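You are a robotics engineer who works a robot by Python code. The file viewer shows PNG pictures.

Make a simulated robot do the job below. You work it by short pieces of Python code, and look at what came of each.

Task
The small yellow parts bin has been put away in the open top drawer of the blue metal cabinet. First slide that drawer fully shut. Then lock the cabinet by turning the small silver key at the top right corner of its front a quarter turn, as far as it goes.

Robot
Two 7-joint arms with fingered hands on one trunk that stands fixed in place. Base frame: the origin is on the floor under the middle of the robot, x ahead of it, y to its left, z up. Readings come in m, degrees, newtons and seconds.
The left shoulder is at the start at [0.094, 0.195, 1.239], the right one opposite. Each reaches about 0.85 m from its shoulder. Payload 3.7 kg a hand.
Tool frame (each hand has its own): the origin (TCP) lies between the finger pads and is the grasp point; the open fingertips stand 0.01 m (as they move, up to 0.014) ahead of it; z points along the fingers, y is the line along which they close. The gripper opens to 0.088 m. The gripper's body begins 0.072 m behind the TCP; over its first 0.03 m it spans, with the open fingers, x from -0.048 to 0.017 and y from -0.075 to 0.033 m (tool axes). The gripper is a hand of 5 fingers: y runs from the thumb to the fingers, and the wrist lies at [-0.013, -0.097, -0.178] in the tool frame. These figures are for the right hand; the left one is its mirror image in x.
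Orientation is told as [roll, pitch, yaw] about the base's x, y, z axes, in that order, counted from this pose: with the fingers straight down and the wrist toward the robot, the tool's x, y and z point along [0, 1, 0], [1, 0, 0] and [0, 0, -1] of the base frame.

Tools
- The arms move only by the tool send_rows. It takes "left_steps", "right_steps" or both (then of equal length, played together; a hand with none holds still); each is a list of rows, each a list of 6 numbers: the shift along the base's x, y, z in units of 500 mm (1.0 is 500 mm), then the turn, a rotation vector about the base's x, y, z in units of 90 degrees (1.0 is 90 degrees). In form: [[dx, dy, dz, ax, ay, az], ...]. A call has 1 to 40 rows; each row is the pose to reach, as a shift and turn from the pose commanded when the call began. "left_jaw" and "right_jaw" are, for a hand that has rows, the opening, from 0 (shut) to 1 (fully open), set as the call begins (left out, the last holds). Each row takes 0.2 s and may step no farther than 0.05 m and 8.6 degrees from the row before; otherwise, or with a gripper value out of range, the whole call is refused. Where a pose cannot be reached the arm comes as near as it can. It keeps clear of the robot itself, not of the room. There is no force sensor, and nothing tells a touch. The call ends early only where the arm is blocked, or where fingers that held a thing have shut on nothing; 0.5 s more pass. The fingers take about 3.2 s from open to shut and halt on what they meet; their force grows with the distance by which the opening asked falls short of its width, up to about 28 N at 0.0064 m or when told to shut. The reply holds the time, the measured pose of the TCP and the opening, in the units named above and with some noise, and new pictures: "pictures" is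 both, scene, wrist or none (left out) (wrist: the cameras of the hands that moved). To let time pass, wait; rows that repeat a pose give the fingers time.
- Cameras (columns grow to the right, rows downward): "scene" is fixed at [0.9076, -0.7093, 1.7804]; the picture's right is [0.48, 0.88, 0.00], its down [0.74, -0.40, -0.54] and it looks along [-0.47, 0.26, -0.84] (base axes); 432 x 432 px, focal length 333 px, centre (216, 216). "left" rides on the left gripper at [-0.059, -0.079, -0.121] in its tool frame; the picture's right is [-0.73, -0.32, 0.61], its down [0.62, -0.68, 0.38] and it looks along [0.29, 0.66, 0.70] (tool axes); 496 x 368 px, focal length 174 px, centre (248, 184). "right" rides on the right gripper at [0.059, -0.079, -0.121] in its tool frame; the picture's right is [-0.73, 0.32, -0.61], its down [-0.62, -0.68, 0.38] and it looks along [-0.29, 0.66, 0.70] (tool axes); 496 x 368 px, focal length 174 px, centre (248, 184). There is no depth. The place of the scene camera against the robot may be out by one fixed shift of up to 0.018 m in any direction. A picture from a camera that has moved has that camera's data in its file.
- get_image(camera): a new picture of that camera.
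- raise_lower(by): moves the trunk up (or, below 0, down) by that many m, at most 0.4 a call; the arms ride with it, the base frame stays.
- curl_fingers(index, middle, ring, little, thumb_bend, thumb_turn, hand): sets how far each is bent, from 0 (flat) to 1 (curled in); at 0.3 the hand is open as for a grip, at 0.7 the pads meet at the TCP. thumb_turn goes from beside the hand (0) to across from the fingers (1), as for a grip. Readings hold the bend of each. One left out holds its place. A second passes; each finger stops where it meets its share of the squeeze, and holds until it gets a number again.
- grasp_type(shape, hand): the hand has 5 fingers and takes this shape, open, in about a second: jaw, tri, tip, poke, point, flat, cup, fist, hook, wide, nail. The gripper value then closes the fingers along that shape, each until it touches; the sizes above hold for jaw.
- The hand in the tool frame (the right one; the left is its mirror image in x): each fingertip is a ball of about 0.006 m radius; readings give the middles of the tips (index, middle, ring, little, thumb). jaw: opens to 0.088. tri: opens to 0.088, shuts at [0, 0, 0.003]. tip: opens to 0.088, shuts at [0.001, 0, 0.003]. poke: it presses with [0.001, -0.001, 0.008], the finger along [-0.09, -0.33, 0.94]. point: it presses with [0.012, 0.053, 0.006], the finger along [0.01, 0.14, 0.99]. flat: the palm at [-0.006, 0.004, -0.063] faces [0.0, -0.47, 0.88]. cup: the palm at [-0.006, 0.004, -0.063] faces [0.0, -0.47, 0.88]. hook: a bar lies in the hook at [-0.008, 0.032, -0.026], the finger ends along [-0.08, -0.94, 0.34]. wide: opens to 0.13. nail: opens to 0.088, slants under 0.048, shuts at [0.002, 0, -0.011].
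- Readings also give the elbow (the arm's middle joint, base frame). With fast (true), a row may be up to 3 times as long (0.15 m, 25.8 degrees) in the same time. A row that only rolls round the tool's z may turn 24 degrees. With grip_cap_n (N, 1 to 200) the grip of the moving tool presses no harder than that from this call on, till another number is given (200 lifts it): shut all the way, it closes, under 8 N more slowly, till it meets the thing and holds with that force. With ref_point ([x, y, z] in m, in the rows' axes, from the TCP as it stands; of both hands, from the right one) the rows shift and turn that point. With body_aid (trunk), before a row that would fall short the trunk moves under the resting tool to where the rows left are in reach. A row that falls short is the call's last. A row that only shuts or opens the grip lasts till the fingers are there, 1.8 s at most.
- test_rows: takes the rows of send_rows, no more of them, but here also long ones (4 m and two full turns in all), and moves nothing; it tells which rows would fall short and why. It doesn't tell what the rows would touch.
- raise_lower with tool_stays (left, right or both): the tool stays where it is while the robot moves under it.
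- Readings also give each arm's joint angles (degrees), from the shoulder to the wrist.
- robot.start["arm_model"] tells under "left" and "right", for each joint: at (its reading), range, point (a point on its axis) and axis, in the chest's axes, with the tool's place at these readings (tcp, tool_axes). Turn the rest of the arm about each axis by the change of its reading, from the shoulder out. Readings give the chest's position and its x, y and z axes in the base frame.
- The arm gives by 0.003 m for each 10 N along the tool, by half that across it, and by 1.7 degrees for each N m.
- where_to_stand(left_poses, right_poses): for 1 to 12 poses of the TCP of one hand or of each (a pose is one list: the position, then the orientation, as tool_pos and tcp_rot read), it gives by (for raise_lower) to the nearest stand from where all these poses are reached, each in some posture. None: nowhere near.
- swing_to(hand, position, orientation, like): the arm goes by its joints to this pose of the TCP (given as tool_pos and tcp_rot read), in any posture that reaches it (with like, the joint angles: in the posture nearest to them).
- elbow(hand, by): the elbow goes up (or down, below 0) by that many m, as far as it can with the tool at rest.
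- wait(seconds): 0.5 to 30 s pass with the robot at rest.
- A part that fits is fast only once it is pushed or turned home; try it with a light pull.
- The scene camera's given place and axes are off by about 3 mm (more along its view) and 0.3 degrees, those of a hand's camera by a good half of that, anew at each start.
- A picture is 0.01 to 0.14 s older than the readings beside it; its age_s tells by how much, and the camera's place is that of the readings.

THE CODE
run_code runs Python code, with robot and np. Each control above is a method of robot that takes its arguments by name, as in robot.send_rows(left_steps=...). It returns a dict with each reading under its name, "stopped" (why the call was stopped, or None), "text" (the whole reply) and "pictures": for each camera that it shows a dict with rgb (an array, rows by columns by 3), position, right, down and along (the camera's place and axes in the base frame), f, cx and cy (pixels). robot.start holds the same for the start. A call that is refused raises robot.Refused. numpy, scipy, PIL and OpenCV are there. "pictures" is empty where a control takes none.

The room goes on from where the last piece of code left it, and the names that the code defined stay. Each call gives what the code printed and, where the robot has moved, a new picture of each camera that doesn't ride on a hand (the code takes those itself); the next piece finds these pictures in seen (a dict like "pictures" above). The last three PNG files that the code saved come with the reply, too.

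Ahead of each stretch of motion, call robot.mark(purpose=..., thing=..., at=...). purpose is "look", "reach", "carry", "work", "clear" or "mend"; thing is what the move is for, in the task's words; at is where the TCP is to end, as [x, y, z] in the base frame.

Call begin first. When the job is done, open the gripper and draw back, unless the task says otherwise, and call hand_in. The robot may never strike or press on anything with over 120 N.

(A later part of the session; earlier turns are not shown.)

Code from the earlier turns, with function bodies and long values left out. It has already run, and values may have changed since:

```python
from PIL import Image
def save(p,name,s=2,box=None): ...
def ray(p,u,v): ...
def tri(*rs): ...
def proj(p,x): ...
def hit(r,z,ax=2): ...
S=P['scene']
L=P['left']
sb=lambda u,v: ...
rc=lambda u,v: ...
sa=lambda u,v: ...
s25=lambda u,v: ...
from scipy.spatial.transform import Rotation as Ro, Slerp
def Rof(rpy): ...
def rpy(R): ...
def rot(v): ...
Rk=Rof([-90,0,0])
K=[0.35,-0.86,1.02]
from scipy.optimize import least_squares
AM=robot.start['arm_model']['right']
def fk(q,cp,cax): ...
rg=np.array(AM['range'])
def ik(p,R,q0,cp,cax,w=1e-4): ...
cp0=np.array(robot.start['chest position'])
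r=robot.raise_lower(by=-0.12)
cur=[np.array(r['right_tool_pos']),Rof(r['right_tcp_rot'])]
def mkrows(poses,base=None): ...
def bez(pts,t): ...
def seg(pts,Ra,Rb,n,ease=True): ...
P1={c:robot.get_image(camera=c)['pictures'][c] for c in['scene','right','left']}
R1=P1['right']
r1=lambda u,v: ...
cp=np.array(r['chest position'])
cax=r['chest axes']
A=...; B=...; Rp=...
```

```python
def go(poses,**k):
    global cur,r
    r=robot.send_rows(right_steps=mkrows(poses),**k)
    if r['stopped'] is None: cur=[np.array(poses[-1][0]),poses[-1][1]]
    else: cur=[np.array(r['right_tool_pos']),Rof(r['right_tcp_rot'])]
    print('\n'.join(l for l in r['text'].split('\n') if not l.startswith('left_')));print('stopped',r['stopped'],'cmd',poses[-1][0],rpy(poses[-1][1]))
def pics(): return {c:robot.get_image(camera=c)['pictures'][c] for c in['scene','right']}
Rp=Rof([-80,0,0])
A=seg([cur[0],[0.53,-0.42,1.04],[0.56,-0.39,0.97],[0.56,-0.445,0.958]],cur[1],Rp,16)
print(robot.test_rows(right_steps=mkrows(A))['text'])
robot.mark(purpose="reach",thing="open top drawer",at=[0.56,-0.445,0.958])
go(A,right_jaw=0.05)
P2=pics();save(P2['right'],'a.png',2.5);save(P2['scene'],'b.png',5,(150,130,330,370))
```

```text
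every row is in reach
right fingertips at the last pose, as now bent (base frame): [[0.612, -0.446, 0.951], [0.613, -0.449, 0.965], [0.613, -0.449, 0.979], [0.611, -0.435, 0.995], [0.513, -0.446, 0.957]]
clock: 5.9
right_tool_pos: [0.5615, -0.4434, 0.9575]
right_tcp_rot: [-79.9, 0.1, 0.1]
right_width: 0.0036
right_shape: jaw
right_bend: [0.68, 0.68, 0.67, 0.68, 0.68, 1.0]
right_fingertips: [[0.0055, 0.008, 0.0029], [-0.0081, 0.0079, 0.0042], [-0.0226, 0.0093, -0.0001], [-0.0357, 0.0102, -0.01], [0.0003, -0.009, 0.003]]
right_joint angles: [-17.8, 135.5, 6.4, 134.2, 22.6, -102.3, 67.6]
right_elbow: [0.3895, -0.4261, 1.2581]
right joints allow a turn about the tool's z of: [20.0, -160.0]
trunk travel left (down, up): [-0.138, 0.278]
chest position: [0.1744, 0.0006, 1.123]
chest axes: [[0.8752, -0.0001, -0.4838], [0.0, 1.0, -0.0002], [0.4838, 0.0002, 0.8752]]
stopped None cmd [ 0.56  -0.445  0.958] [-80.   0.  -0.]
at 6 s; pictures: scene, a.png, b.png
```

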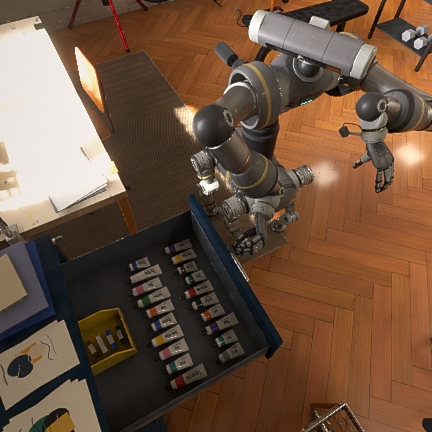

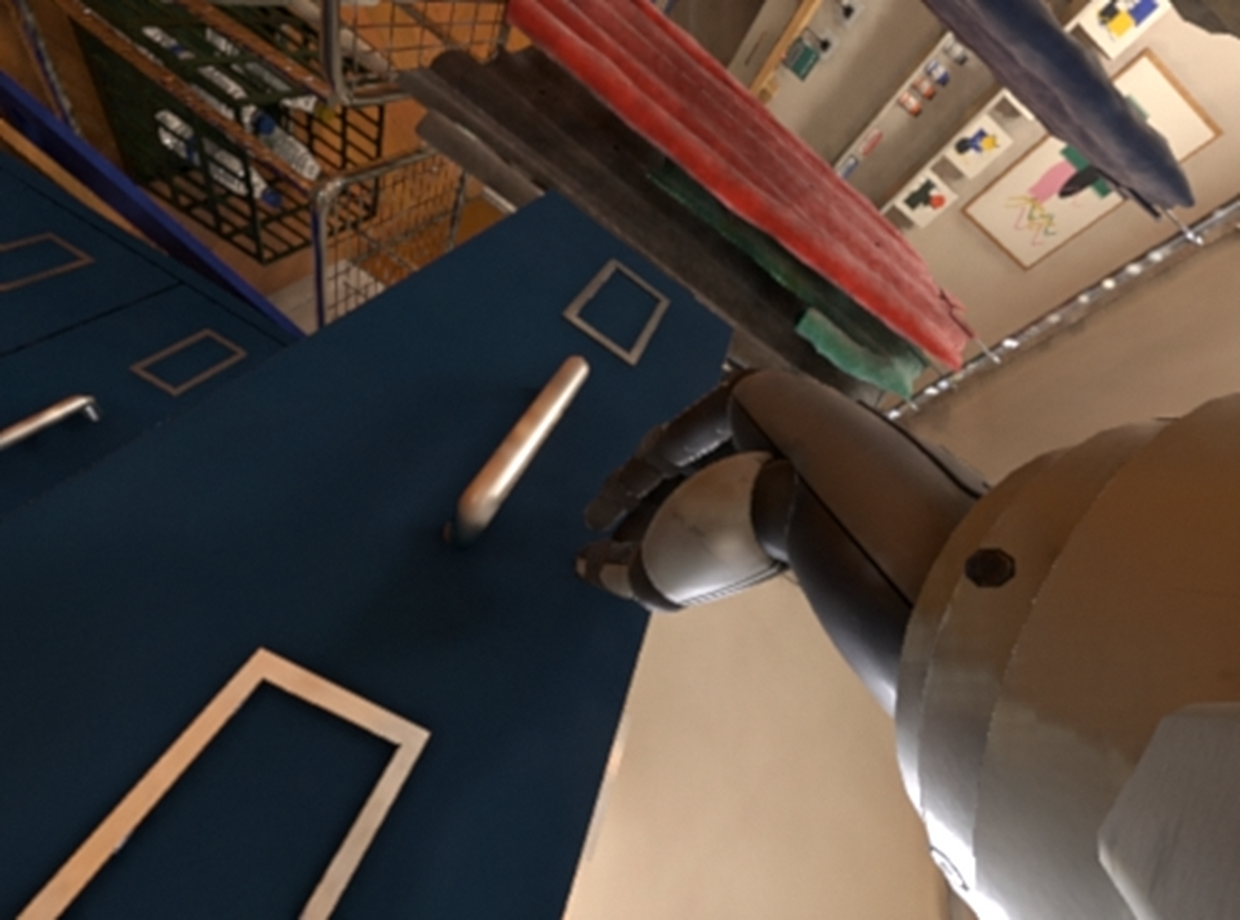

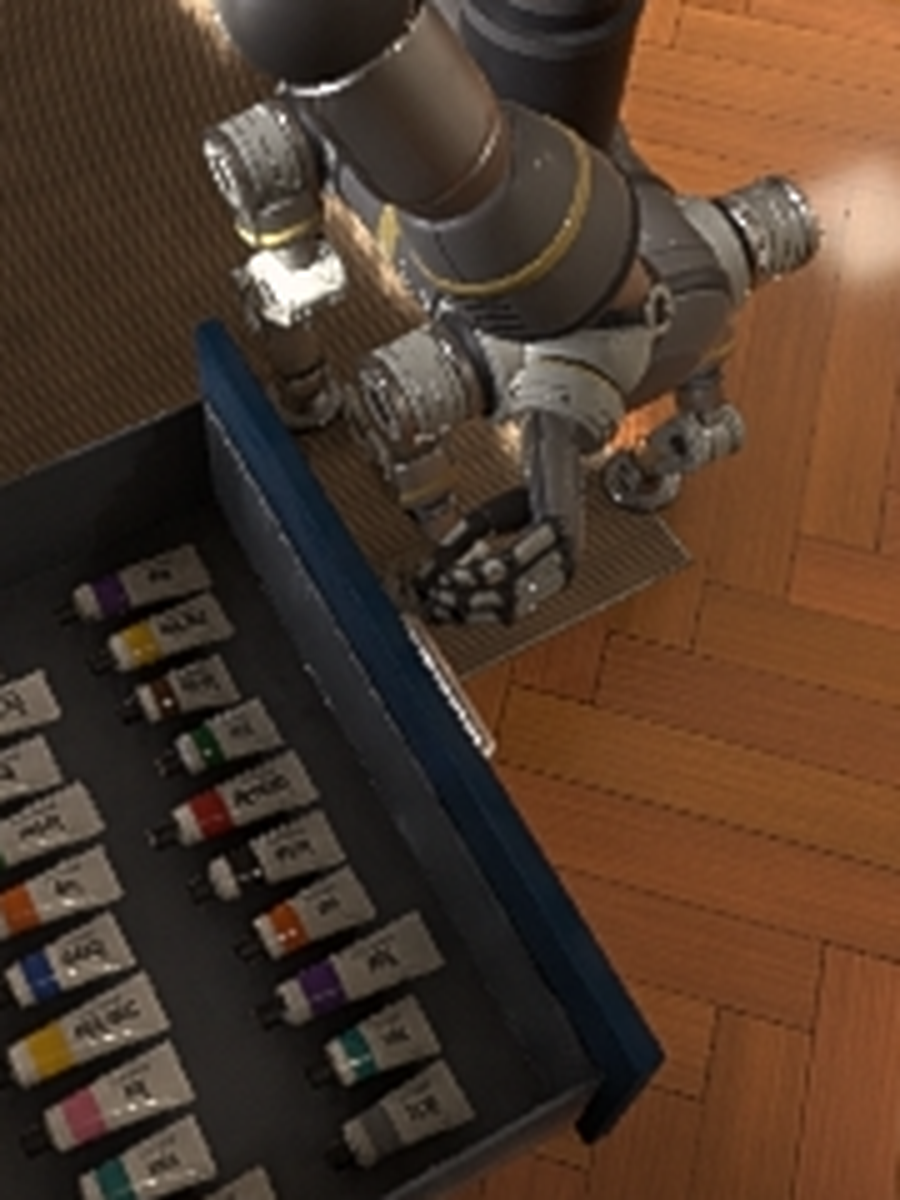

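```python
R2=P2['right']; r2=lambda u,v:ray(R2,u/2.5,v/2.5)
print('lab top far',tri(rc(352,517),r1(602,519),r2(430,733)))
print('lab bot far',tri(rc(303,540),r1(563,537),r2(260,647)))
print('h1',tri(rc(347,408),r1(589,457),r2(478,505)))
print('h2',tri(rc(420,288),r1(625,394),r2(576,368)))
print('far top',tri(rc(643,80),r1(741,277),r2(732,325)))
print('far bot',tri(ray(L,1100/2.5,152/2.5),r2(553,190)))
for q in [(565,915),(650,615),(732,325),(0,522),(553,190)]: print(q,hit(r2(*q),-0.479,1))
# lower drawer's label: same x as on the top drawer
for q in [(563,316),(613,259),(669,301),(635,365)]: print('top lab',hit(r2(*q),-0.478,1))
for y in(-0.86,-0.875,-0.89): print(y,[hit(r2(*q),y,1) for q in[(131,370),(208,329),(247,354),(177,395)]], hit(r2(88,401),y+0.025,1))
```

```text
lab top far (array([ 0.4941, -0.4753,  0.941 ]), [0.0005, 0.0005, 0.0001])
lab bot far (array([ 0.4947, -0.4747,  0.8884]), [0.0007, 0.0009, 0.0003])
h1 (array([ 0.5531, -0.4532,  0.9148]), [0.0011, 0.0006, 0.0005])
h2 (array([ 0.6419, -0.4538,  0.9155]), [0.0014, 0.0013, 0.0015])
far top (array([ 0.8336, -0.4852,  0.9979]), [0.0022, 0.0022, 0.0002])
far bot (array([ 0.8277, -0.4838,  0.8205]), [0.0001, 0.0001])
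(565, 915) [ 0.4706 -0.479   1.0016]
(650, 615) [ 0.5646 -0.479   0.9998]
(732, 325) [ 0.8211 -0.479   0.9949]
(0, 522) [ 0.4939 -0.479   0.8186]
(553, 190) [ 0.8178 -0.479   0.8234]
top lab [ 0.6986 -0.478   0.8897]
top lab [ 0.7878 -0.478   0.8895]
top lab [ 0.7883 -0.478   0.9401]
top lab [ 0.7006 -0.478   0.9412]
-0.86 [array([ 0.6862, -0.86  ,  0.513 ]), array([ 0.7756, -0.86  ,  0.5113]), array([ 0.7743, -0.86  ,  0.5617]), array([ 0.6877, -0.86  ,  0.5617])] [ 0.6306 -0.835   0.5396]
-0.875 [array([ 0.6918, -0.875 ,  0.5018]), array([ 0.7837, -0.875 ,  0.5   ]), array([ 0.7823, -0.875 ,  0.5518]), array([ 0.6933, -0.875 ,  0.5517])] [ 0.6348 -0.85    0.5286]
-0.89 [array([ 0.6974, -0.89  ,  0.4905]), array([ 0.7917, -0.89  ,  0.4887]), array([ 0.7903, -0.89  ,  0.5419]), array([ 0.699 , -0.89  ,  0.5418])] [ 0.6391 -0.865   0.5176]
at 6 s; pictures: none, as the robot has not moved
```

```python
st=np.r_[0.009,0.01,0.01,0.012,0.016,0.02,[0.024]*12,0.018,0.013,0.009]
ys=-0.445-np.cumsum(st);print(ys[-1])
B=[(np.array([0.56,y,0.958]),Rp) for y in ys]
t=robot.test_rows(right_steps=mkrows(B))['text'];print(t)
assert 'every row' in t
robot.mark(purpose="work",thing="open top drawer",at=[0.56,-0.878,0.958])
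go(B)
P3=pics();save(P3['right'],'a.png',2.5);save(P3['scene'],'b.png',5,(0,200,200,432))
```

```text
-0.8500000000000001
every row is in reach
right fingertips at the last pose, as now bent (base frame): [[0.571, -0.852, 0.951], [0.571, -0.855, 0.965], [0.572, -0.854, 0.979], [0.573, -0.846, 0.994], [0.554, -0.853, 0.956]]
clock: 10.5
right_tool_pos: [0.5617, -0.8482, 0.9567]
right_tcp_rot: [-79.8, 0.2, 0.2]
right_width: 0.0064
right_shape: jaw
right_bend: [0.68, 0.65, 0.69, 0.68, 0.67, 1.0]
right_fingertips: [[0.0055, 0.008, 0.0029], [-0.0102, 0.0094, 0.0041], [-0.0225, 0.0082, 0.0001], [-0.0357, 0.0102, -0.01], [0.0007, -0.0085, 0.0028]]
right_joint angles: [-8.0, 111.5, -20.6, 68.2, -15.0, -35.3, 77.2]
right_elbow: [0.2835, -0.5106, 1.185]
right joints allow a turn about the tool's z of: [90.0, -100.0]
trunk travel left (down, up): [-0.138, 0.278]
chest position: [0.1747, 0.0007, 1.1225]
chest axes: [[0.8743, -0.0001, -0.4854], [0.0, 1.0, -0.0003], [0.4854, 0.0002, 0.8743]]
stopped None cmd [ 0.56  -0.85   0.958] [-80.   0.   0.]
at 10 s; pictures: scene, a.png, b.png
```

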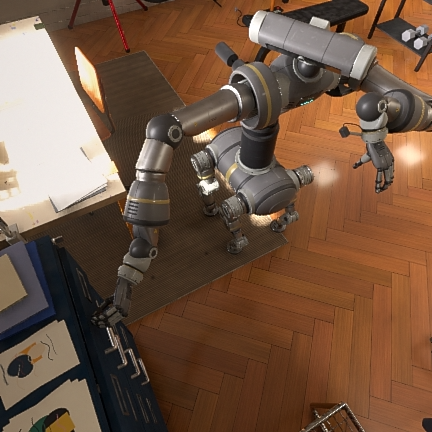

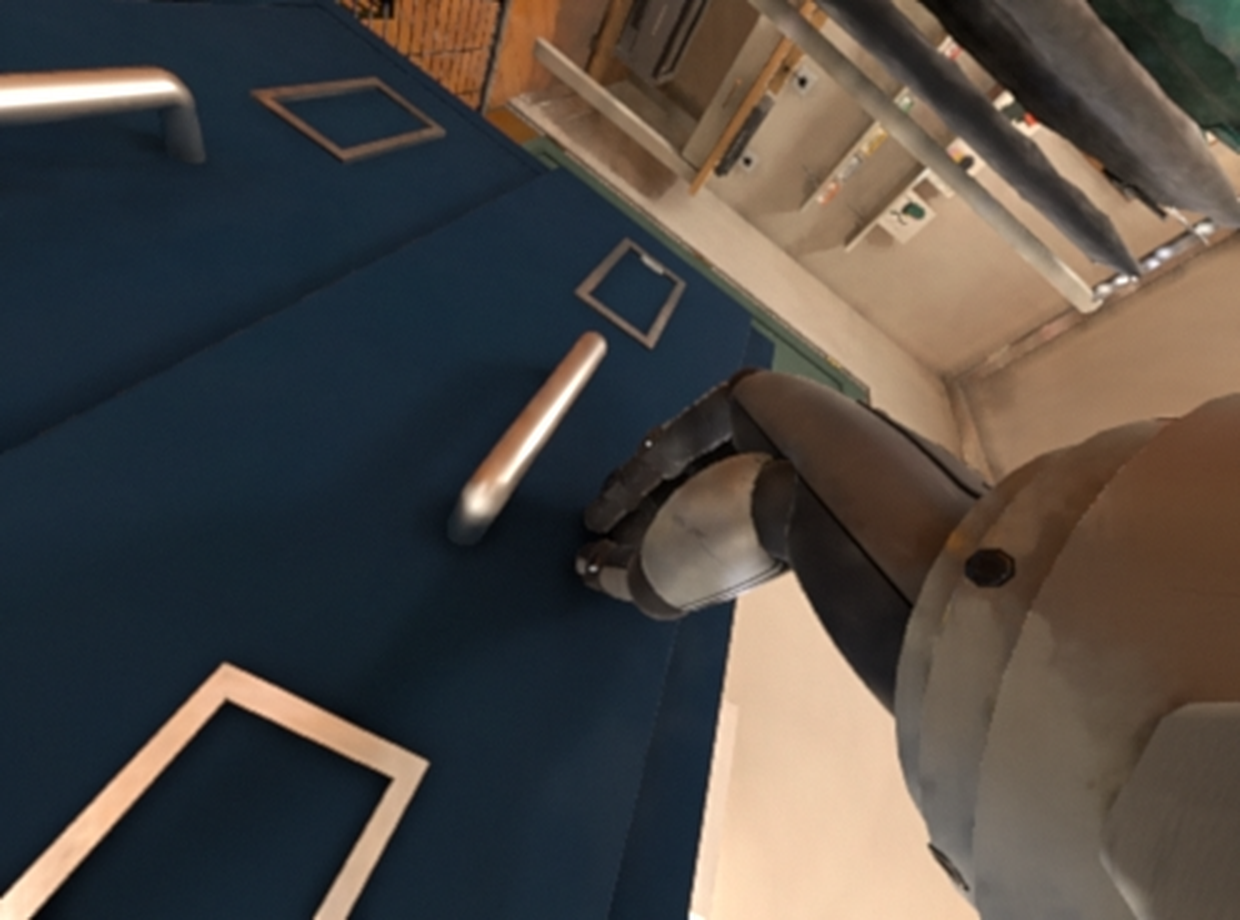

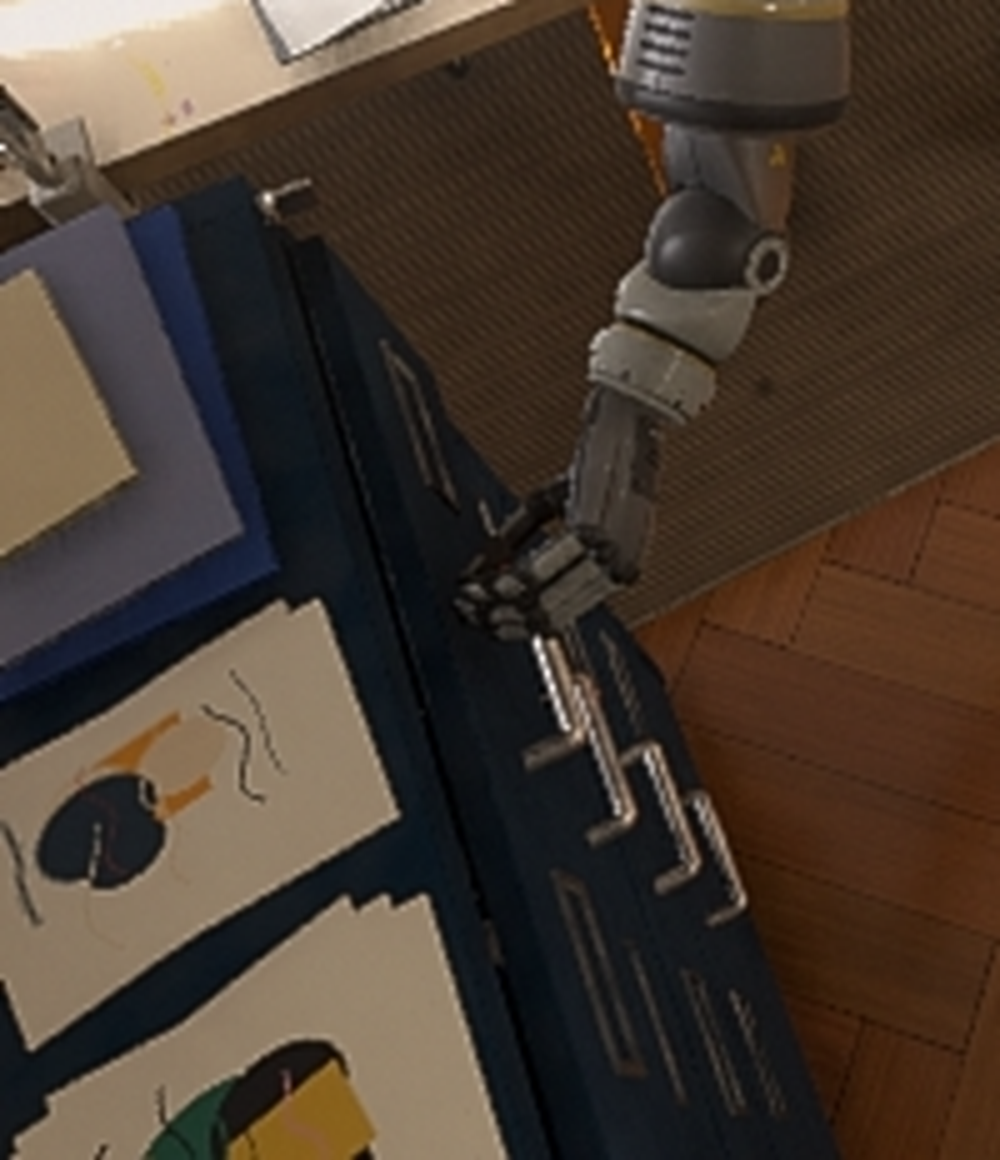

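```python
R3=P3['right']; r3=lambda u,v:ray(R3,u/2.5,v/2.5)
yl=-0.855
top=[(574,291),(627,237),(687,284),(652,349)];low=[(249,92),(375,77),(447,132),(344,162)]
T=[hit(r3(*q),yl,1) for q in top];print(T)
print([hit(r3(*q),t[0],0) for q,t in zip(low,T)])
print('near label',hit(r3(223,661),yl,1),hit(r3(430,764),yl,1))
print(hit(r3(223,661),0.4947,0),hit(r3(430,764),0.941,2))
S3=P3['scene'];s3=lambda u,v:ray(S3,u/5,200+v/5)
h=hit(s3(580,738),0.642,0);print(h,[hit(s3(*q),0.642,0) for q in[(632,820),(697,872),(744,908)]])
print(hit(r3(595,343),0.642,0),hit(r3(175,85),0.642,0))
for q in[(692,910),(737,600),(776,345),(610,915),(752,320)]: print(q,hit(r3(*q),-0.886,1),hit(r3(*q),-0.859,1))
```

```text
[array([ 0.6859, -0.855 ,  0.8919]), array([ 0.7716, -0.855 ,  0.893 ]), array([ 0.7711, -0.855 ,  0.9426]), array([ 0.6853, -0.855 ,  0.9427])]
[array([ 0.6859, -0.8729,  0.7113]), array([ 0.7716, -0.8726,  0.7131]), array([ 0.7711, -0.8724,  0.7637]), array([ 0.6853, -0.8734,  0.7619])]
near label [ 0.4885 -0.855   0.8911] [ 0.4882 -0.855   0.9432]
[ 0.4947 -1.03    0.8493] [ 0.4877 -0.8403  0.941 ]
[ 0.642  -0.8436  0.9188] [array([ 0.642 , -0.8614,  0.7317]), array([ 0.642 , -0.864 ,  0.5238]), array([ 0.642 , -0.8655,  0.3257])]
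[ 0.642  -0.8409  0.917 ] [ 0.642  -0.8581  0.7236]
(692, 910) [ 0.4852 -0.886   1.0474] [ 0.4849 -0.859   1.0272]
(737, 600) [ 0.5985 -0.886   1.0452] [ 0.5798 -0.859   1.0254]
(776, 345) [ 0.8492 -0.886   1.0425] [ 0.7897 -0.859   1.0231]
(610, 915) [ 0.4759 -0.886   1.0184] [ 0.4772 -0.859   1.0029]
(752, 320) [ 0.859  -0.886   1.0134] [ 0.7979 -0.859   0.9988]
at 10 s; pictures: none, as the robot has not moved
```

```python
robot.mark(purpose="work",thing="open top drawer",at=[0.56,-0.87,0.958])
go([(np.array([0.56,y,0.958]),Rp) for y in[-0.856,-0.862,-0.866,-0.869,-0.8715]])
P4=pics();save(P4['right'],'a.png',2.5);save(P4['scene'],'b.png',5,(0,200,200,432))
```

```text
clock: 11.8
right_tool_pos: [0.564, -0.8674, 0.9563]
right_tcp_rot: [-80.0, 0.2, 0.2]
right_width: 0.0062
right_shape: jaw
right_bend: [0.68, 0.68, 0.69, 0.68, 0.67, 1.0]
right_fingertips: [[0.0055, 0.008, 0.0029], [-0.0087, 0.0093, 0.0035], [-0.0225, 0.0082, 0.0001], [-0.0357, 0.0102, -0.01], [0.0007, -0.0085, 0.0028]]
right_joint angles: [-14.1, 109.2, -13.4, 61.2, -18.3, -31.0, 78.6]
right_elbow: [0.2847, -0.5124, 1.1668]
right joints allow a turn about the tool's z of: [70.0, -80.0]
trunk travel left (down, up): [-0.138, 0.278]
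chest position: [0.1758, -0.0, 1.1227]
chest axes: [[0.8741, -0.0003, -0.4857], [0.0, 1.0, -0.0007], [0.4857, 0.0006, 0.8741]]
stopped None cmd [ 0.56   -0.8715  0.958 ] [-80.   0.   0.]
at 12 s; pictures: scene, a.png, b.png
```

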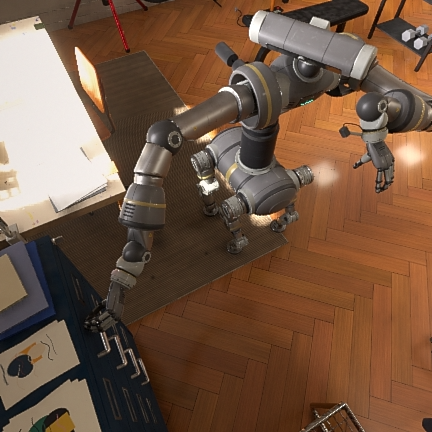

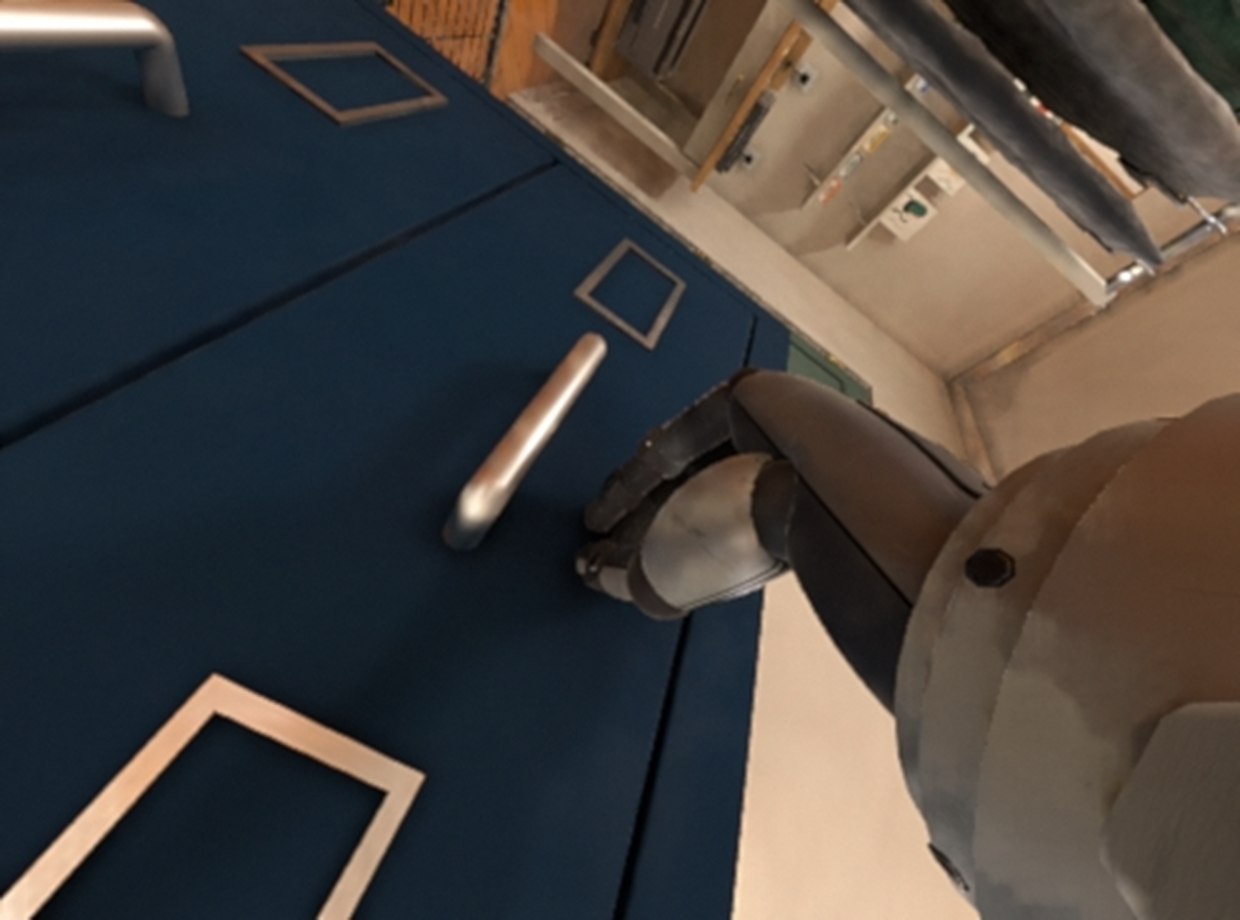

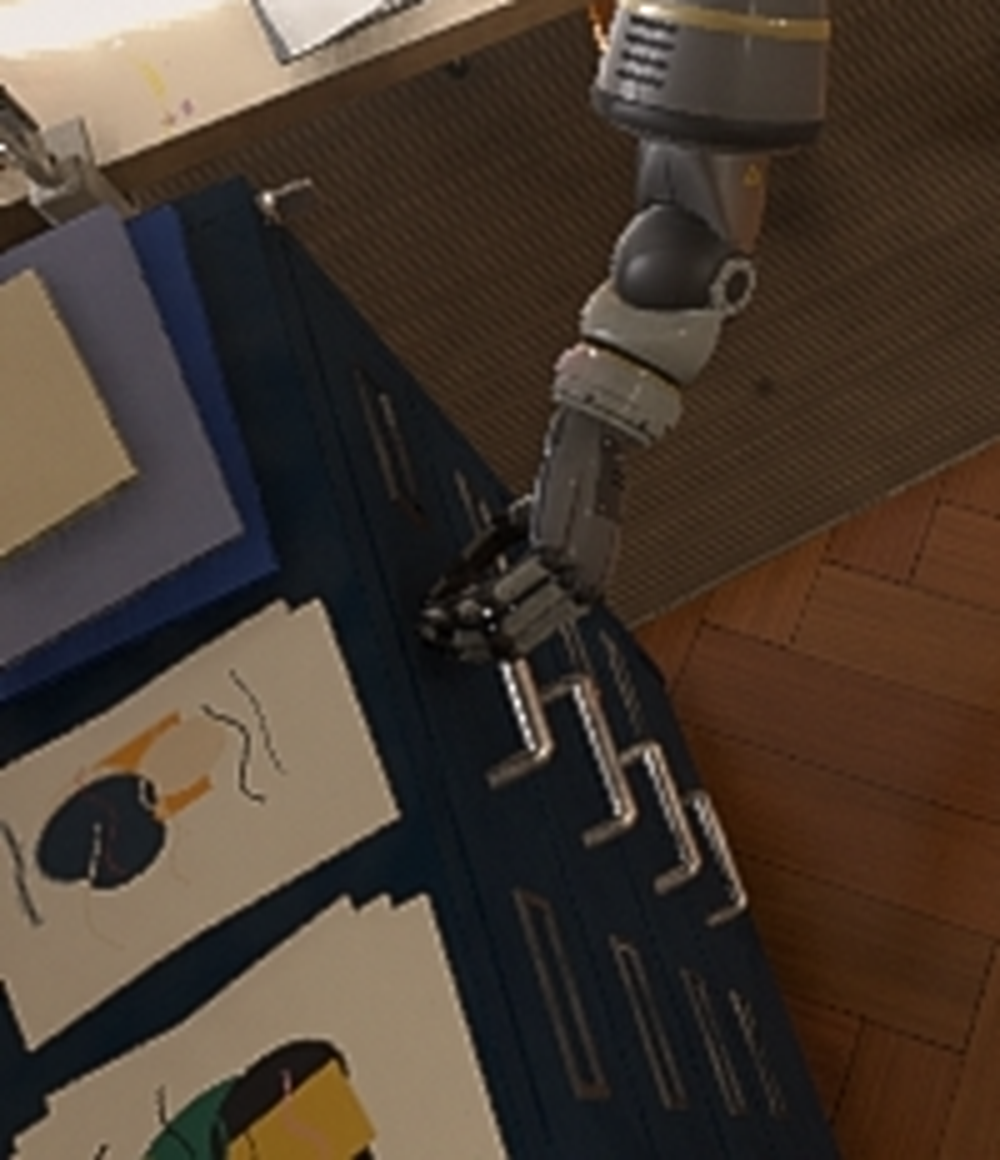

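```python
R4=P4['right']; r4=lambda u,v:ray(R4,u/2.5,v/2.5)
yl=-0.877
top=[(573,292),(627,237),(687,284),(652,350)];low=[(239,47),(375,41),(450,103),(341,125)]
T=[hit(r4(*q),yl,1) for q in top];print(T)
print([hit(r4(*q),t[0],0) for q,t in zip(low,T)])
for q in[(732,915),(764,590),(790,335),(615,915),(626,915),(752,320),(557,163),(0,445)]: print(q,hit(r4(*q),-0.878,1))
S4=P4['scene'];s4=lambda u,v:ray(S4,u/5,200+v/5)
print([hit(s4(*q),0.642,0) for q in[(547,752),(632,820),(697,872),(744,908)]])
# scene shift from shared points
for a,b in [((516,888),(652,350)),((583,1098),(687,284)),((608,1094),(627,237)),((543,900),(573,292))]:
    X=hit(r4(*b),yl,1); print(X,(proj(S4,X)-[0,200])*5,a)
Rm=Rof(r['right_tcp_rot'])
for f in r['right_fingertips']: print((proj(S4,np.array(r['right_tool_pos'])+Rm@f)-[0,200])*5)
for z in(1.02,1.03,1.04,1.05): print(z,hit(sa(232,255),z),hit(sa(320,212),z),hit(sa(178,200),z),hit(s25(272,1075),z))
ims=[robot.get_image(camera='scene')['pictures']['scene']['rgb'].astype(float) for i in range(8)]
m=np.mean(ims,0); m=255*(m/255)**0.55
save({'rgb':m},'a.png',20,(35,222,80,267))
```

```text
[array([ 0.6921, -0.877 ,  0.8881]), array([ 0.7819, -0.877 ,  0.8892]), array([ 0.7813, -0.877 ,  0.9403]), array([ 0.6919, -0.877 ,  0.9407])]
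[array([ 0.6921, -0.8767,  0.7014]), array([ 0.7819, -0.8766,  0.7025]), array([ 0.7813, -0.8783,  0.7546]), array([ 0.6919, -0.8782,  0.7532])]
(732, 915) [ 0.4894 -0.878   1.0386]
(764, 590) [ 0.5944 -0.878   1.0363]
(790, 335) [ 0.8227 -0.878   1.0321]
(615, 915) [ 0.4792 -0.878   1.002 ]
(626, 915) [ 0.4801 -0.878   1.0051]
(752, 320) [ 0.8019 -0.878   0.9964]
(557, 163) [ 0.8076 -0.878   0.8208]
(0, 445) [ 0.5073 -0.878   0.8176]
[array([ 0.642 , -0.859 ,  0.9238]), array([ 0.642 , -0.8614,  0.7317]), array([ 0.642 , -0.864 ,  0.5238]), array([ 0.642 , -0.8655,  0.3257])]
[ 0.6919 -0.877   0.9407] [535.1277 865.6011] (516, 888)
[ 0.7813 -0.877   0.9403] [ 602.0004 1063.6298] (583, 1098)
[ 0.7819 -0.877   0.8892] [ 629.2879 1069.6563] (608, 1094)
[ 0.6921 -0.877   0.8881] [565.026  881.2927] (543, 900)
[465.553  618.9444]
[451.3162 616.8589]
[443.1174 605.9174]
[450.2405 593.2242]
[450.7702 587.2485]
1.02 [ 0.3444 -0.882   1.02  ] [ 0.3426 -0.8587  1.02  ] [ 0.3212 -0.8904  1.02  ] [ 0.8098 -0.8905  1.02  ]
1.03 [ 0.3518 -0.8798  1.03  ] [ 0.35   -0.8568  1.03  ] [ 0.3289 -0.888   1.03  ] [ 0.8111 -0.8881  1.03  ]
1.04 [ 0.3592 -0.8775  1.04  ] [ 0.3574 -0.8548  1.04  ] [ 0.3366 -0.8856  1.04  ] [ 0.8124 -0.8857  1.04  ]
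1.05 [ 0.3666 -0.8752  1.05  ] [ 0.3649 -0.8528  1.05  ] [ 0.3444 -0.8832  1.05  ] [ 0.8137 -0.8833  1.05  ]
at 12 s; pictures: a.png
```

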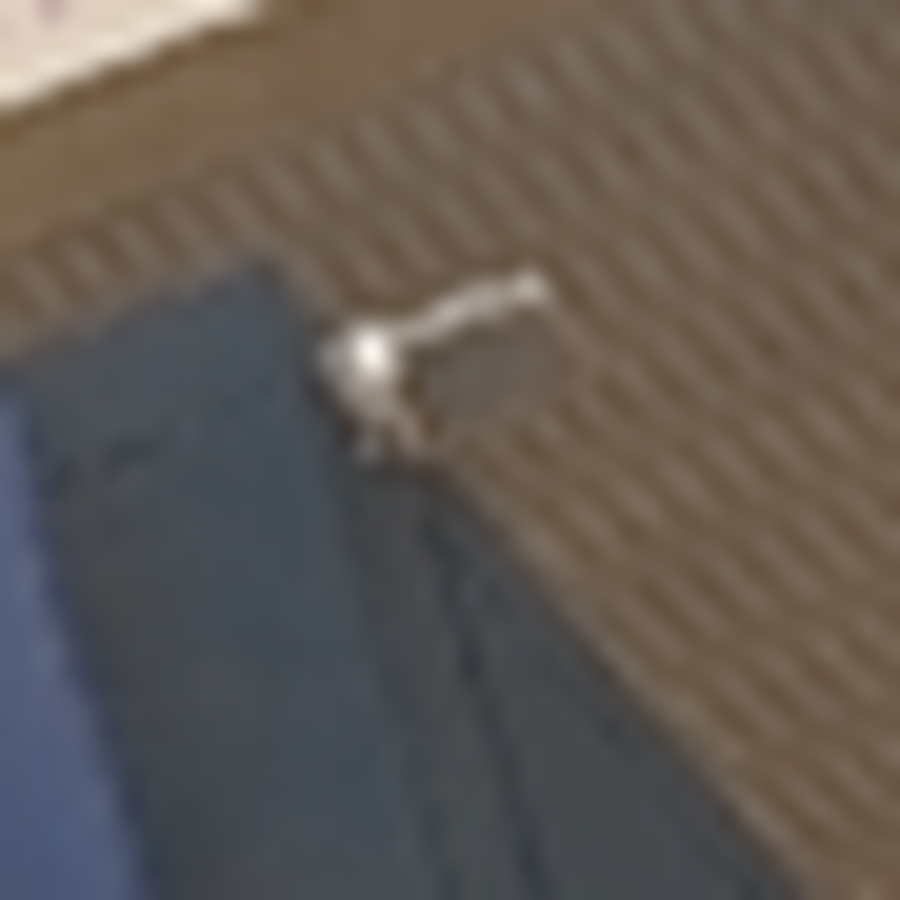

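```python
obs=[([0.6919,-0.877,0.9407],(516/5,200+888/5)),([0.6921,-0.877,0.8881],(543/5,200+900/5)),([0.3589,-0.4785,0.9995],(170+143/6,180+82/6)),([0.5531,-0.4532,0.9148],(170+372/6,180+440/6)),([0.6419,-0.4538,0.9155],(170+467/6,180+603/6)),([0.8336,-0.4852,0.9979],(170+678/6,180+966/6))]
def f(d): return np.r_[np.concatenate([proj(S,np.array(X)-d)-uv for X,uv in obs]),d*50]
s=least_squares(f,np.zeros(3));dS=s.x;print(dS,s.fun)
SC=dict(S);SC['position']=S['position']+dS
k20=lambda u,v:ray(SC,35+u/20,222+v/20)
print('corner',hit(k20(265,255),1.039),'bow top out',hit(k20(538,283),1.032),'bow top in',hit(k20(400,335),1.032),'lock c',hit(k20(385,385),1.021))
print('bow bot out',hit(k20(590,375),0.345,0),hit(k20(538,283),0.345,0))
Rk=rot([0,0,-0.8])@Rof([-90,0,0])
pre=np.array([0.345,-0.80,1.02])
C=seg([cur[0],[0.56,-0.80,0.965],[0.40,-0.77,1.02],pre],cur[1],Rk,12)
G=np.array([0.345,-0.853,1.02])
for sg in(-1,1):
    D=seg([pre,G],Rk,Rk,3)+[(G,rot([0,sg*a,0])@Rk) for a in range(8,105,8)]
    print(robot.test_rows(right_steps=mkrows(C+D))['text'])
```

```text
[-0.0018  0.0113  0.006 ] [ 0.0628 -0.7916  0.8437 -0.2394 -1.402  -0.9442 -0.097   0.9215 -0.0032
 -0.7794  0.3641  1.5919 -0.0915  0.565   0.2977]
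corner [ 0.3293 -0.8748  1.039 ] bow top out [ 0.345  -0.8464  1.032 ] bow top in [ 0.3441 -0.864   1.032 ] lock c [ 0.3424 -0.87    1.021 ]
bow bot out [ 0.345  -0.8485  1.009 ] [ 0.345  -0.8464  1.032 ]
every row is in reach
right fingertips at the last pose, as now bent (base frame): [[0.351, -0.856, 1.028], [0.337, -0.856, 1.025], [0.323, -0.853, 1.021], [0.31, -0.843, 1.02], [0.35, -0.854, 1.01]]
every row is in reach
right fingertips at the last pose, as now bent (base frame): [[0.341, -0.856, 1.012], [0.354, -0.856, 1.008], [0.368, -0.853, 1.005], [0.38, -0.843, 1.0], [0.35, -0.854, 1.027]]
at 12 s; pictures: scene
```

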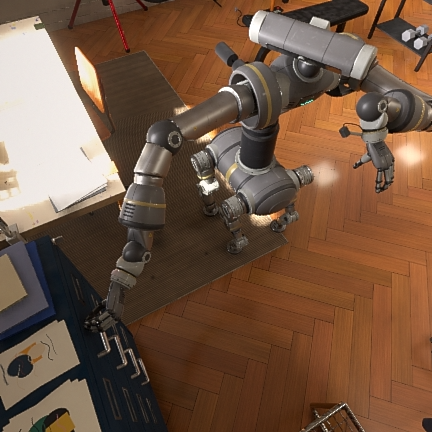

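```python
pre=np.array([0.343,-0.805,1.02])
C=seg([cur[0],[0.56,-0.80,0.965],[0.39,-0.775,1.02],pre],cur[1],Rk,12)
robot.mark(purpose="reach",thing="small silver key",at=[0.345,-0.853,1.02])
go(C,right_jaw=0.35)
P5=pics();save(P5['right'],'a.png',2.5);save(P5['scene'],'b.png',8,(20,180,140,290));save(P5['right'],'c.png',12,(175,190,255,270))
```

```text
clock: 14.6
right_tool_pos: [0.3455, -0.803, 1.0192]
right_tcp_rot: [-89.9, 0.4, -0.6]
right_width: 0.0321
right_shape: jaw
right_bend: [0.56, 0.56, 0.56, 0.56, 0.54, 1.0]
right_fingertips: [[0.0048, 0.0205, 0.0029], [-0.0088, 0.0215, 0.0026], [-0.0233, 0.022, -0.0003], [-0.0363, 0.0229, -0.01], [0.0003, -0.0221, 0.0023]]
right_joint angles: [23.8, 129.0, -78.9, 104.2, -32.2, -66.8, 99.6]
right_elbow: [0.2169, -0.4699, 1.2996]
right joints allow a turn about the tool's z of: [130.0, -70.0]
trunk travel left (down, up): [-0.138, 0.278]
chest position: [0.175, -0.0002, 1.1232]
chest axes: [[0.8752, 0.0, -0.4837], [0.0, 1.0, 0.0], [0.4837, 0.0, 0.8752]]
stopped None cmd [ 0.343 -0.805  1.02 ] [-90.    0.   -0.8]
at 15 s; pictures: scene, a.png, b.png, c.png
```

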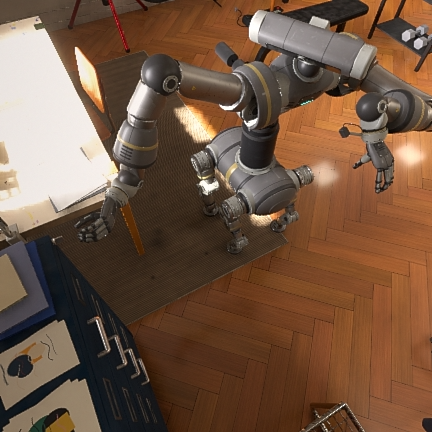

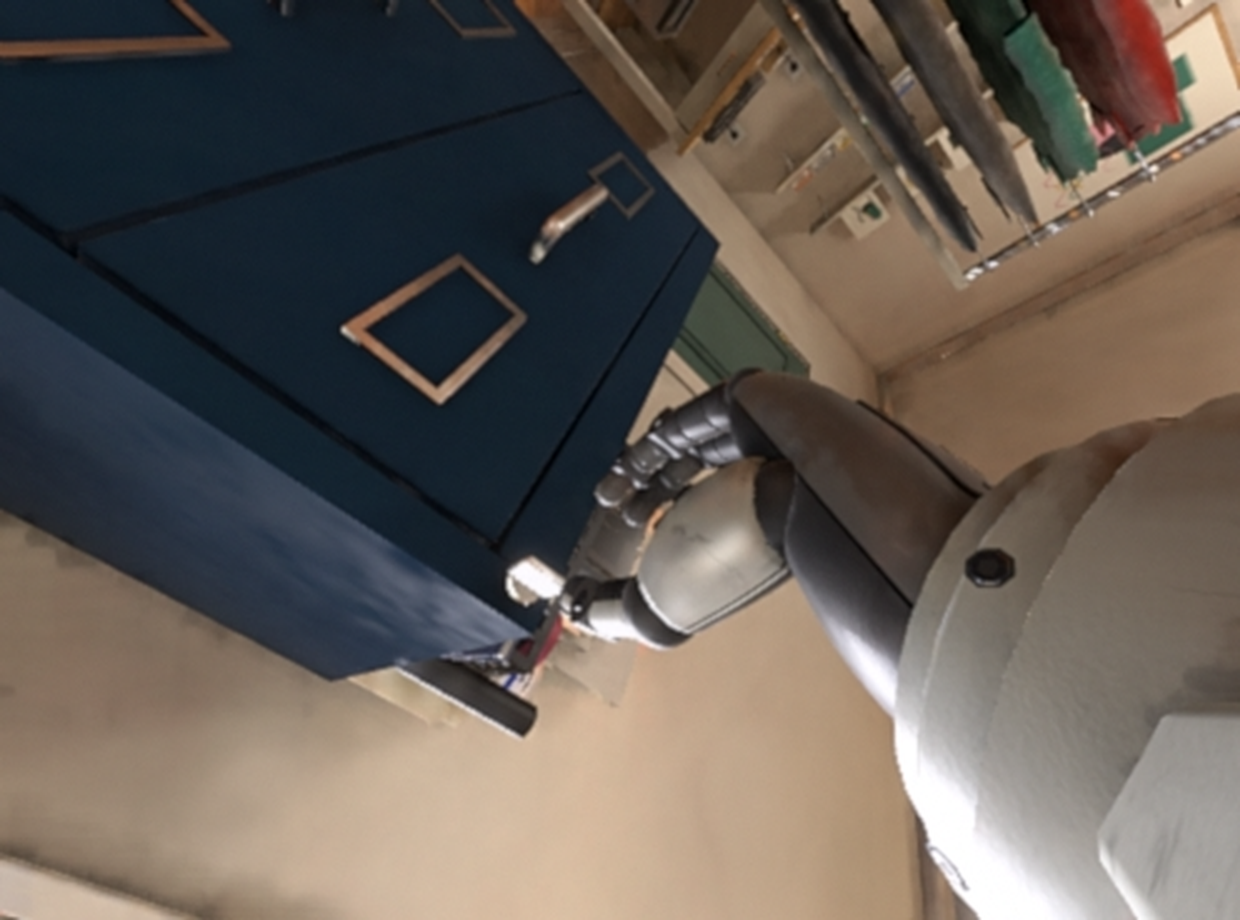

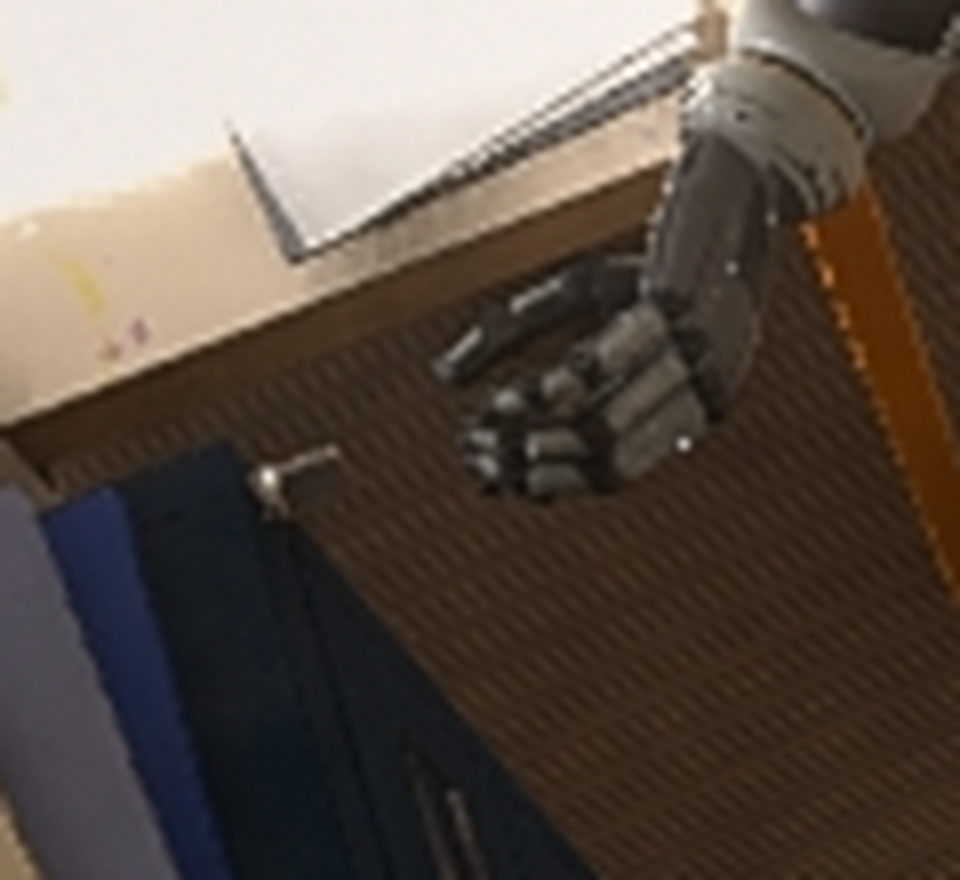

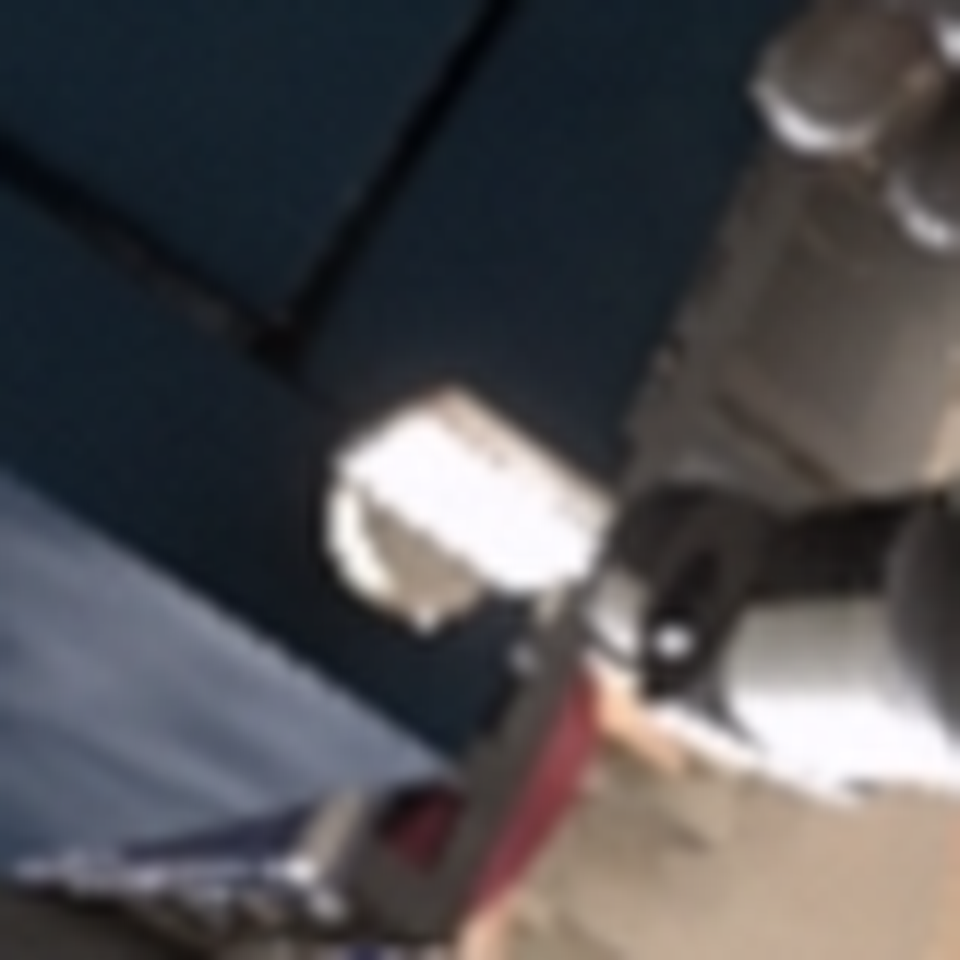

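```python
def avg(c,n=8):
    ps=[robot.get_image(camera=c)['pictures'][c] for i in range(n)]
    p=dict(ps[0])
    for k in('rgb','position','right','down','along'): p[k]=np.mean([np.asarray(q[k],float) for q in ps],0)
    return p
def gam(p,g=0.55): return {'rgb':255*(p['rgb']/255)**g}
R5=avg('right');S5=avg('scene')
r5=lambda u,v:ray(R5,175+u/12,190+v/12); r5a=lambda u,v:ray(R5,u/2.5,v/2.5)
Rm=Rof(r['right_tcp_rot']);tp=np.array(r['right_tool_pos'])
for f in r['right_fingertips']: print((proj(SC,tp+Rm@f)-[20,180])*8,(proj(R5,tp+Rm@f)-[175,190])*12)
print('label',tri(r5a(527,317),r4(426,776)),tri(r5a(458,253),r4(214,672)))
print('bow top out',tri(r5(612,510),k20(538,283)),'bot out',tri(r5(440,398),k20(590,375)),'corner',tri(r5(455,770),k20(265,255)),'lock',tri(r5(450,510),k20(385,385)))
for y in(-0.873,-0.875):
    print(y,'corner',hit(r5(455,770),y,1),'gap',hit(r5(275,345),y,1),'dot',hit(r5(520,660),y+.001,1),'scene dot',hit(k20(370,450),y+.001,1))
    print([hit(r5(*q),y+0.004,1) for q in[(350,480),(358,545),(420,615),(480,595)]])
for x in(0.343,0.346):
    print(x,[hit(r5(*q),x,0) for q in[(335,470),(425,405),(600,530),(520,590)]])
save(gam(R5),'a.png',20,(192,212,237,257));save(gam(S5),'b.png',20,(35,222,80,267))
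```

```text
[494.8317 473.2977] [824.2015  91.2172]
[482.4205 455.4433] [951.6048 180.4048]
[476.2642 431.1882] [1099.5436  267.661 ]
[493.0821 400.8285] [1292.187   318.2816]
[456.4504 367.1662] [662.9265 592.5301]
label (array([ 0.4874, -0.8747,  0.9406]), [0.0006, 0.0006]) (array([ 0.4877, -0.8749,  0.8878]), [0.0005, 0.0005])
bow top out (array([ 0.3449, -0.8465,  1.0307]), [0.0008, 0.0008]) bot out (array([ 0.346 , -0.8483,  1.0113]), [0.0006, 0.0006]) corner (array([ 0.3287, -0.8749,  1.0389]), [0.0003, 0.0003]) lock (array([ 0.3459, -0.869 ,  1.0247]), [0.0007, 0.0007])
-0.873 corner [ 0.3279 -0.873   1.0384] gap [ 0.3516 -0.873   1.0019] dot [ 0.3395 -0.872   1.039 ] scene dot [ 0.3575 -0.872   1.03  ]
[array([ 0.3433, -0.869 ,  1.0141]), array([ 0.3387, -0.869 ,  1.018 ]), array([ 0.3366, -0.869 ,  1.0266]), array([ 0.3413, -0.869 ,  1.0311])]
-0.875 corner [ 0.3285 -0.875   1.0392] gap [ 0.3525 -0.875   1.0023] dot [ 0.3402 -0.874   1.0398] scene dot [ 0.3512 -0.874   1.0213]
[array([ 0.3441, -0.871 ,  1.0147]), array([ 0.3394, -0.871 ,  1.0186]), array([ 0.3373, -0.871 ,  1.0273]), array([ 0.3421, -0.871 ,  1.0318])]
0.343 [array([ 0.343 , -0.8683,  1.0122]), array([ 0.343 , -0.8457,  1.01  ]), array([ 0.343 , -0.8456,  1.0297]), array([ 0.343 , -0.8666,  1.0336])]
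0.346 [array([ 0.346 , -0.8757,  1.0142]), array([ 0.346 , -0.8522,  1.0119]), array([ 0.346 , -0.8522,  1.0324]), array([ 0.346 , -0.874 ,  1.0364])]
at 15 s; pictures: a.png, b.png
```

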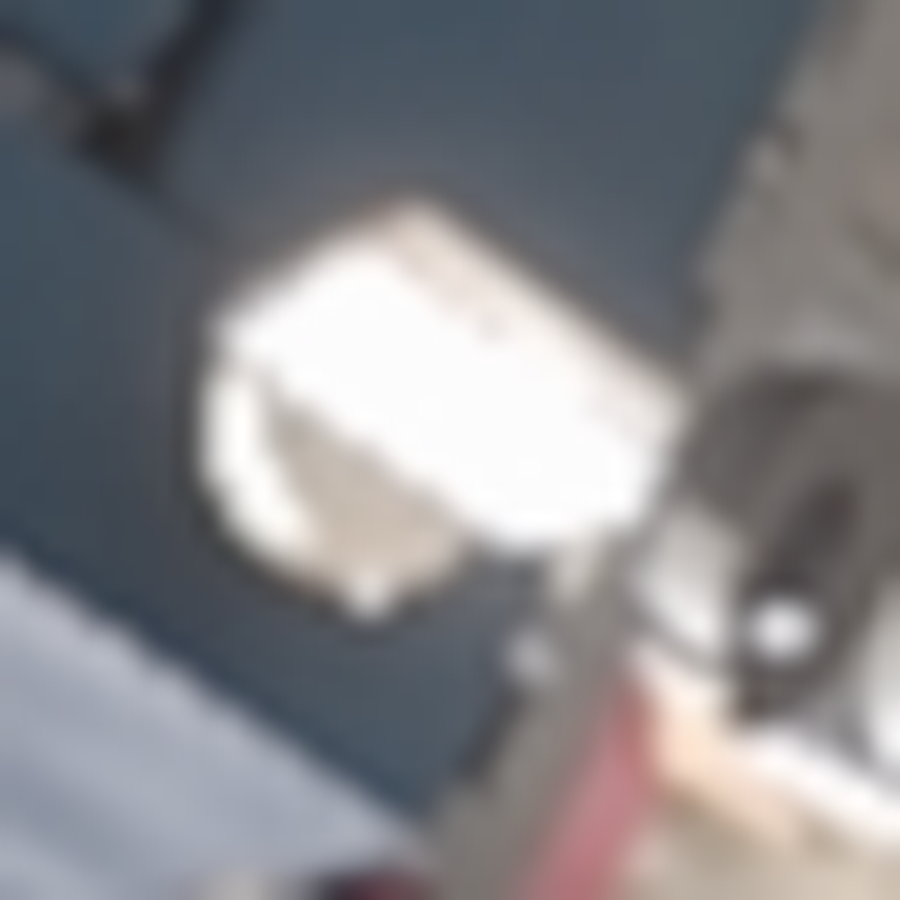

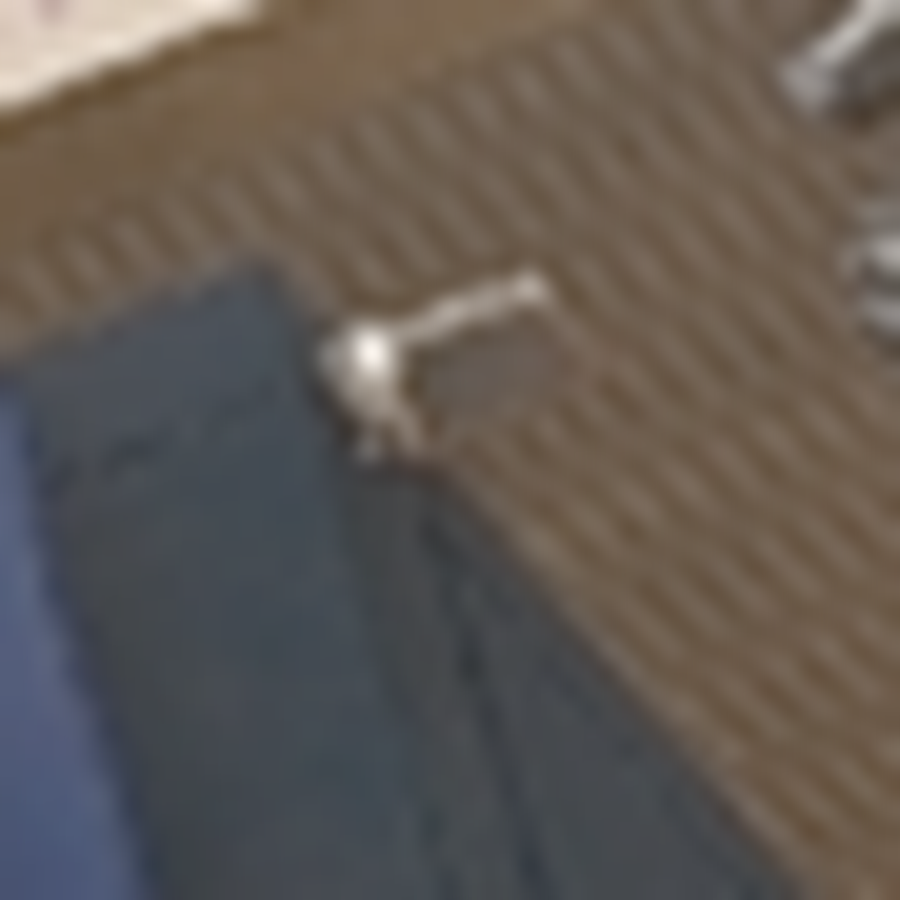

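```python
from PIL import ImageDraw
kc=np.array([0.3445,-0.858,1.0215])
def overlay(p,cam,box,name,ang=0,s=20):
    im=Image.fromarray(gam(p)['rgb'].astype(np.uint8)).crop(box);im=im.resize((im.width*s,im.height*s),Image.BICUBIC);d=ImageDraw.Draw(im)
    pp=lambda X:tuple((proj(cam,X)-box[:2])*s)
    Q=rot([0,ang,0])
    for dx in(-0.0013,0.0013):
        c=[pp(kc+Q@[dx,a*0.011,b*0.011]) for a,b in[(-1,-1),(1,-1),(1,1),(-1,1),(-1,-1)]];d.line(c,fill='red')
    for y in(-0.875,-0.870):
        d.line([pp([kc[0]+0.009*np.cos(t),y,kc[2]+0.009*np.sin(t)]) for t in np.linspace(0,6.284,30)],fill='lime')
    for n,(dx,dz) in {'top':(0,.013),'+x':(.013,0),'-x':(-.013,0),'bot':(0,-.013)}.items():
        u,v=pp([kc[0]+dx,-0.875,kc[2]+dz]);d.ellipse([u-4,v-4,u+4,v+4],outline='yellow');d.text((u+6,v),n,fill='yellow')
    im.save(name)
overlay(R5,R5,(192,212,237,257),'a.png');overlay(S5,SC,(35,222,80,267),'b.png')
```

```text
at 15 s; pictures: a.png, b.png
```

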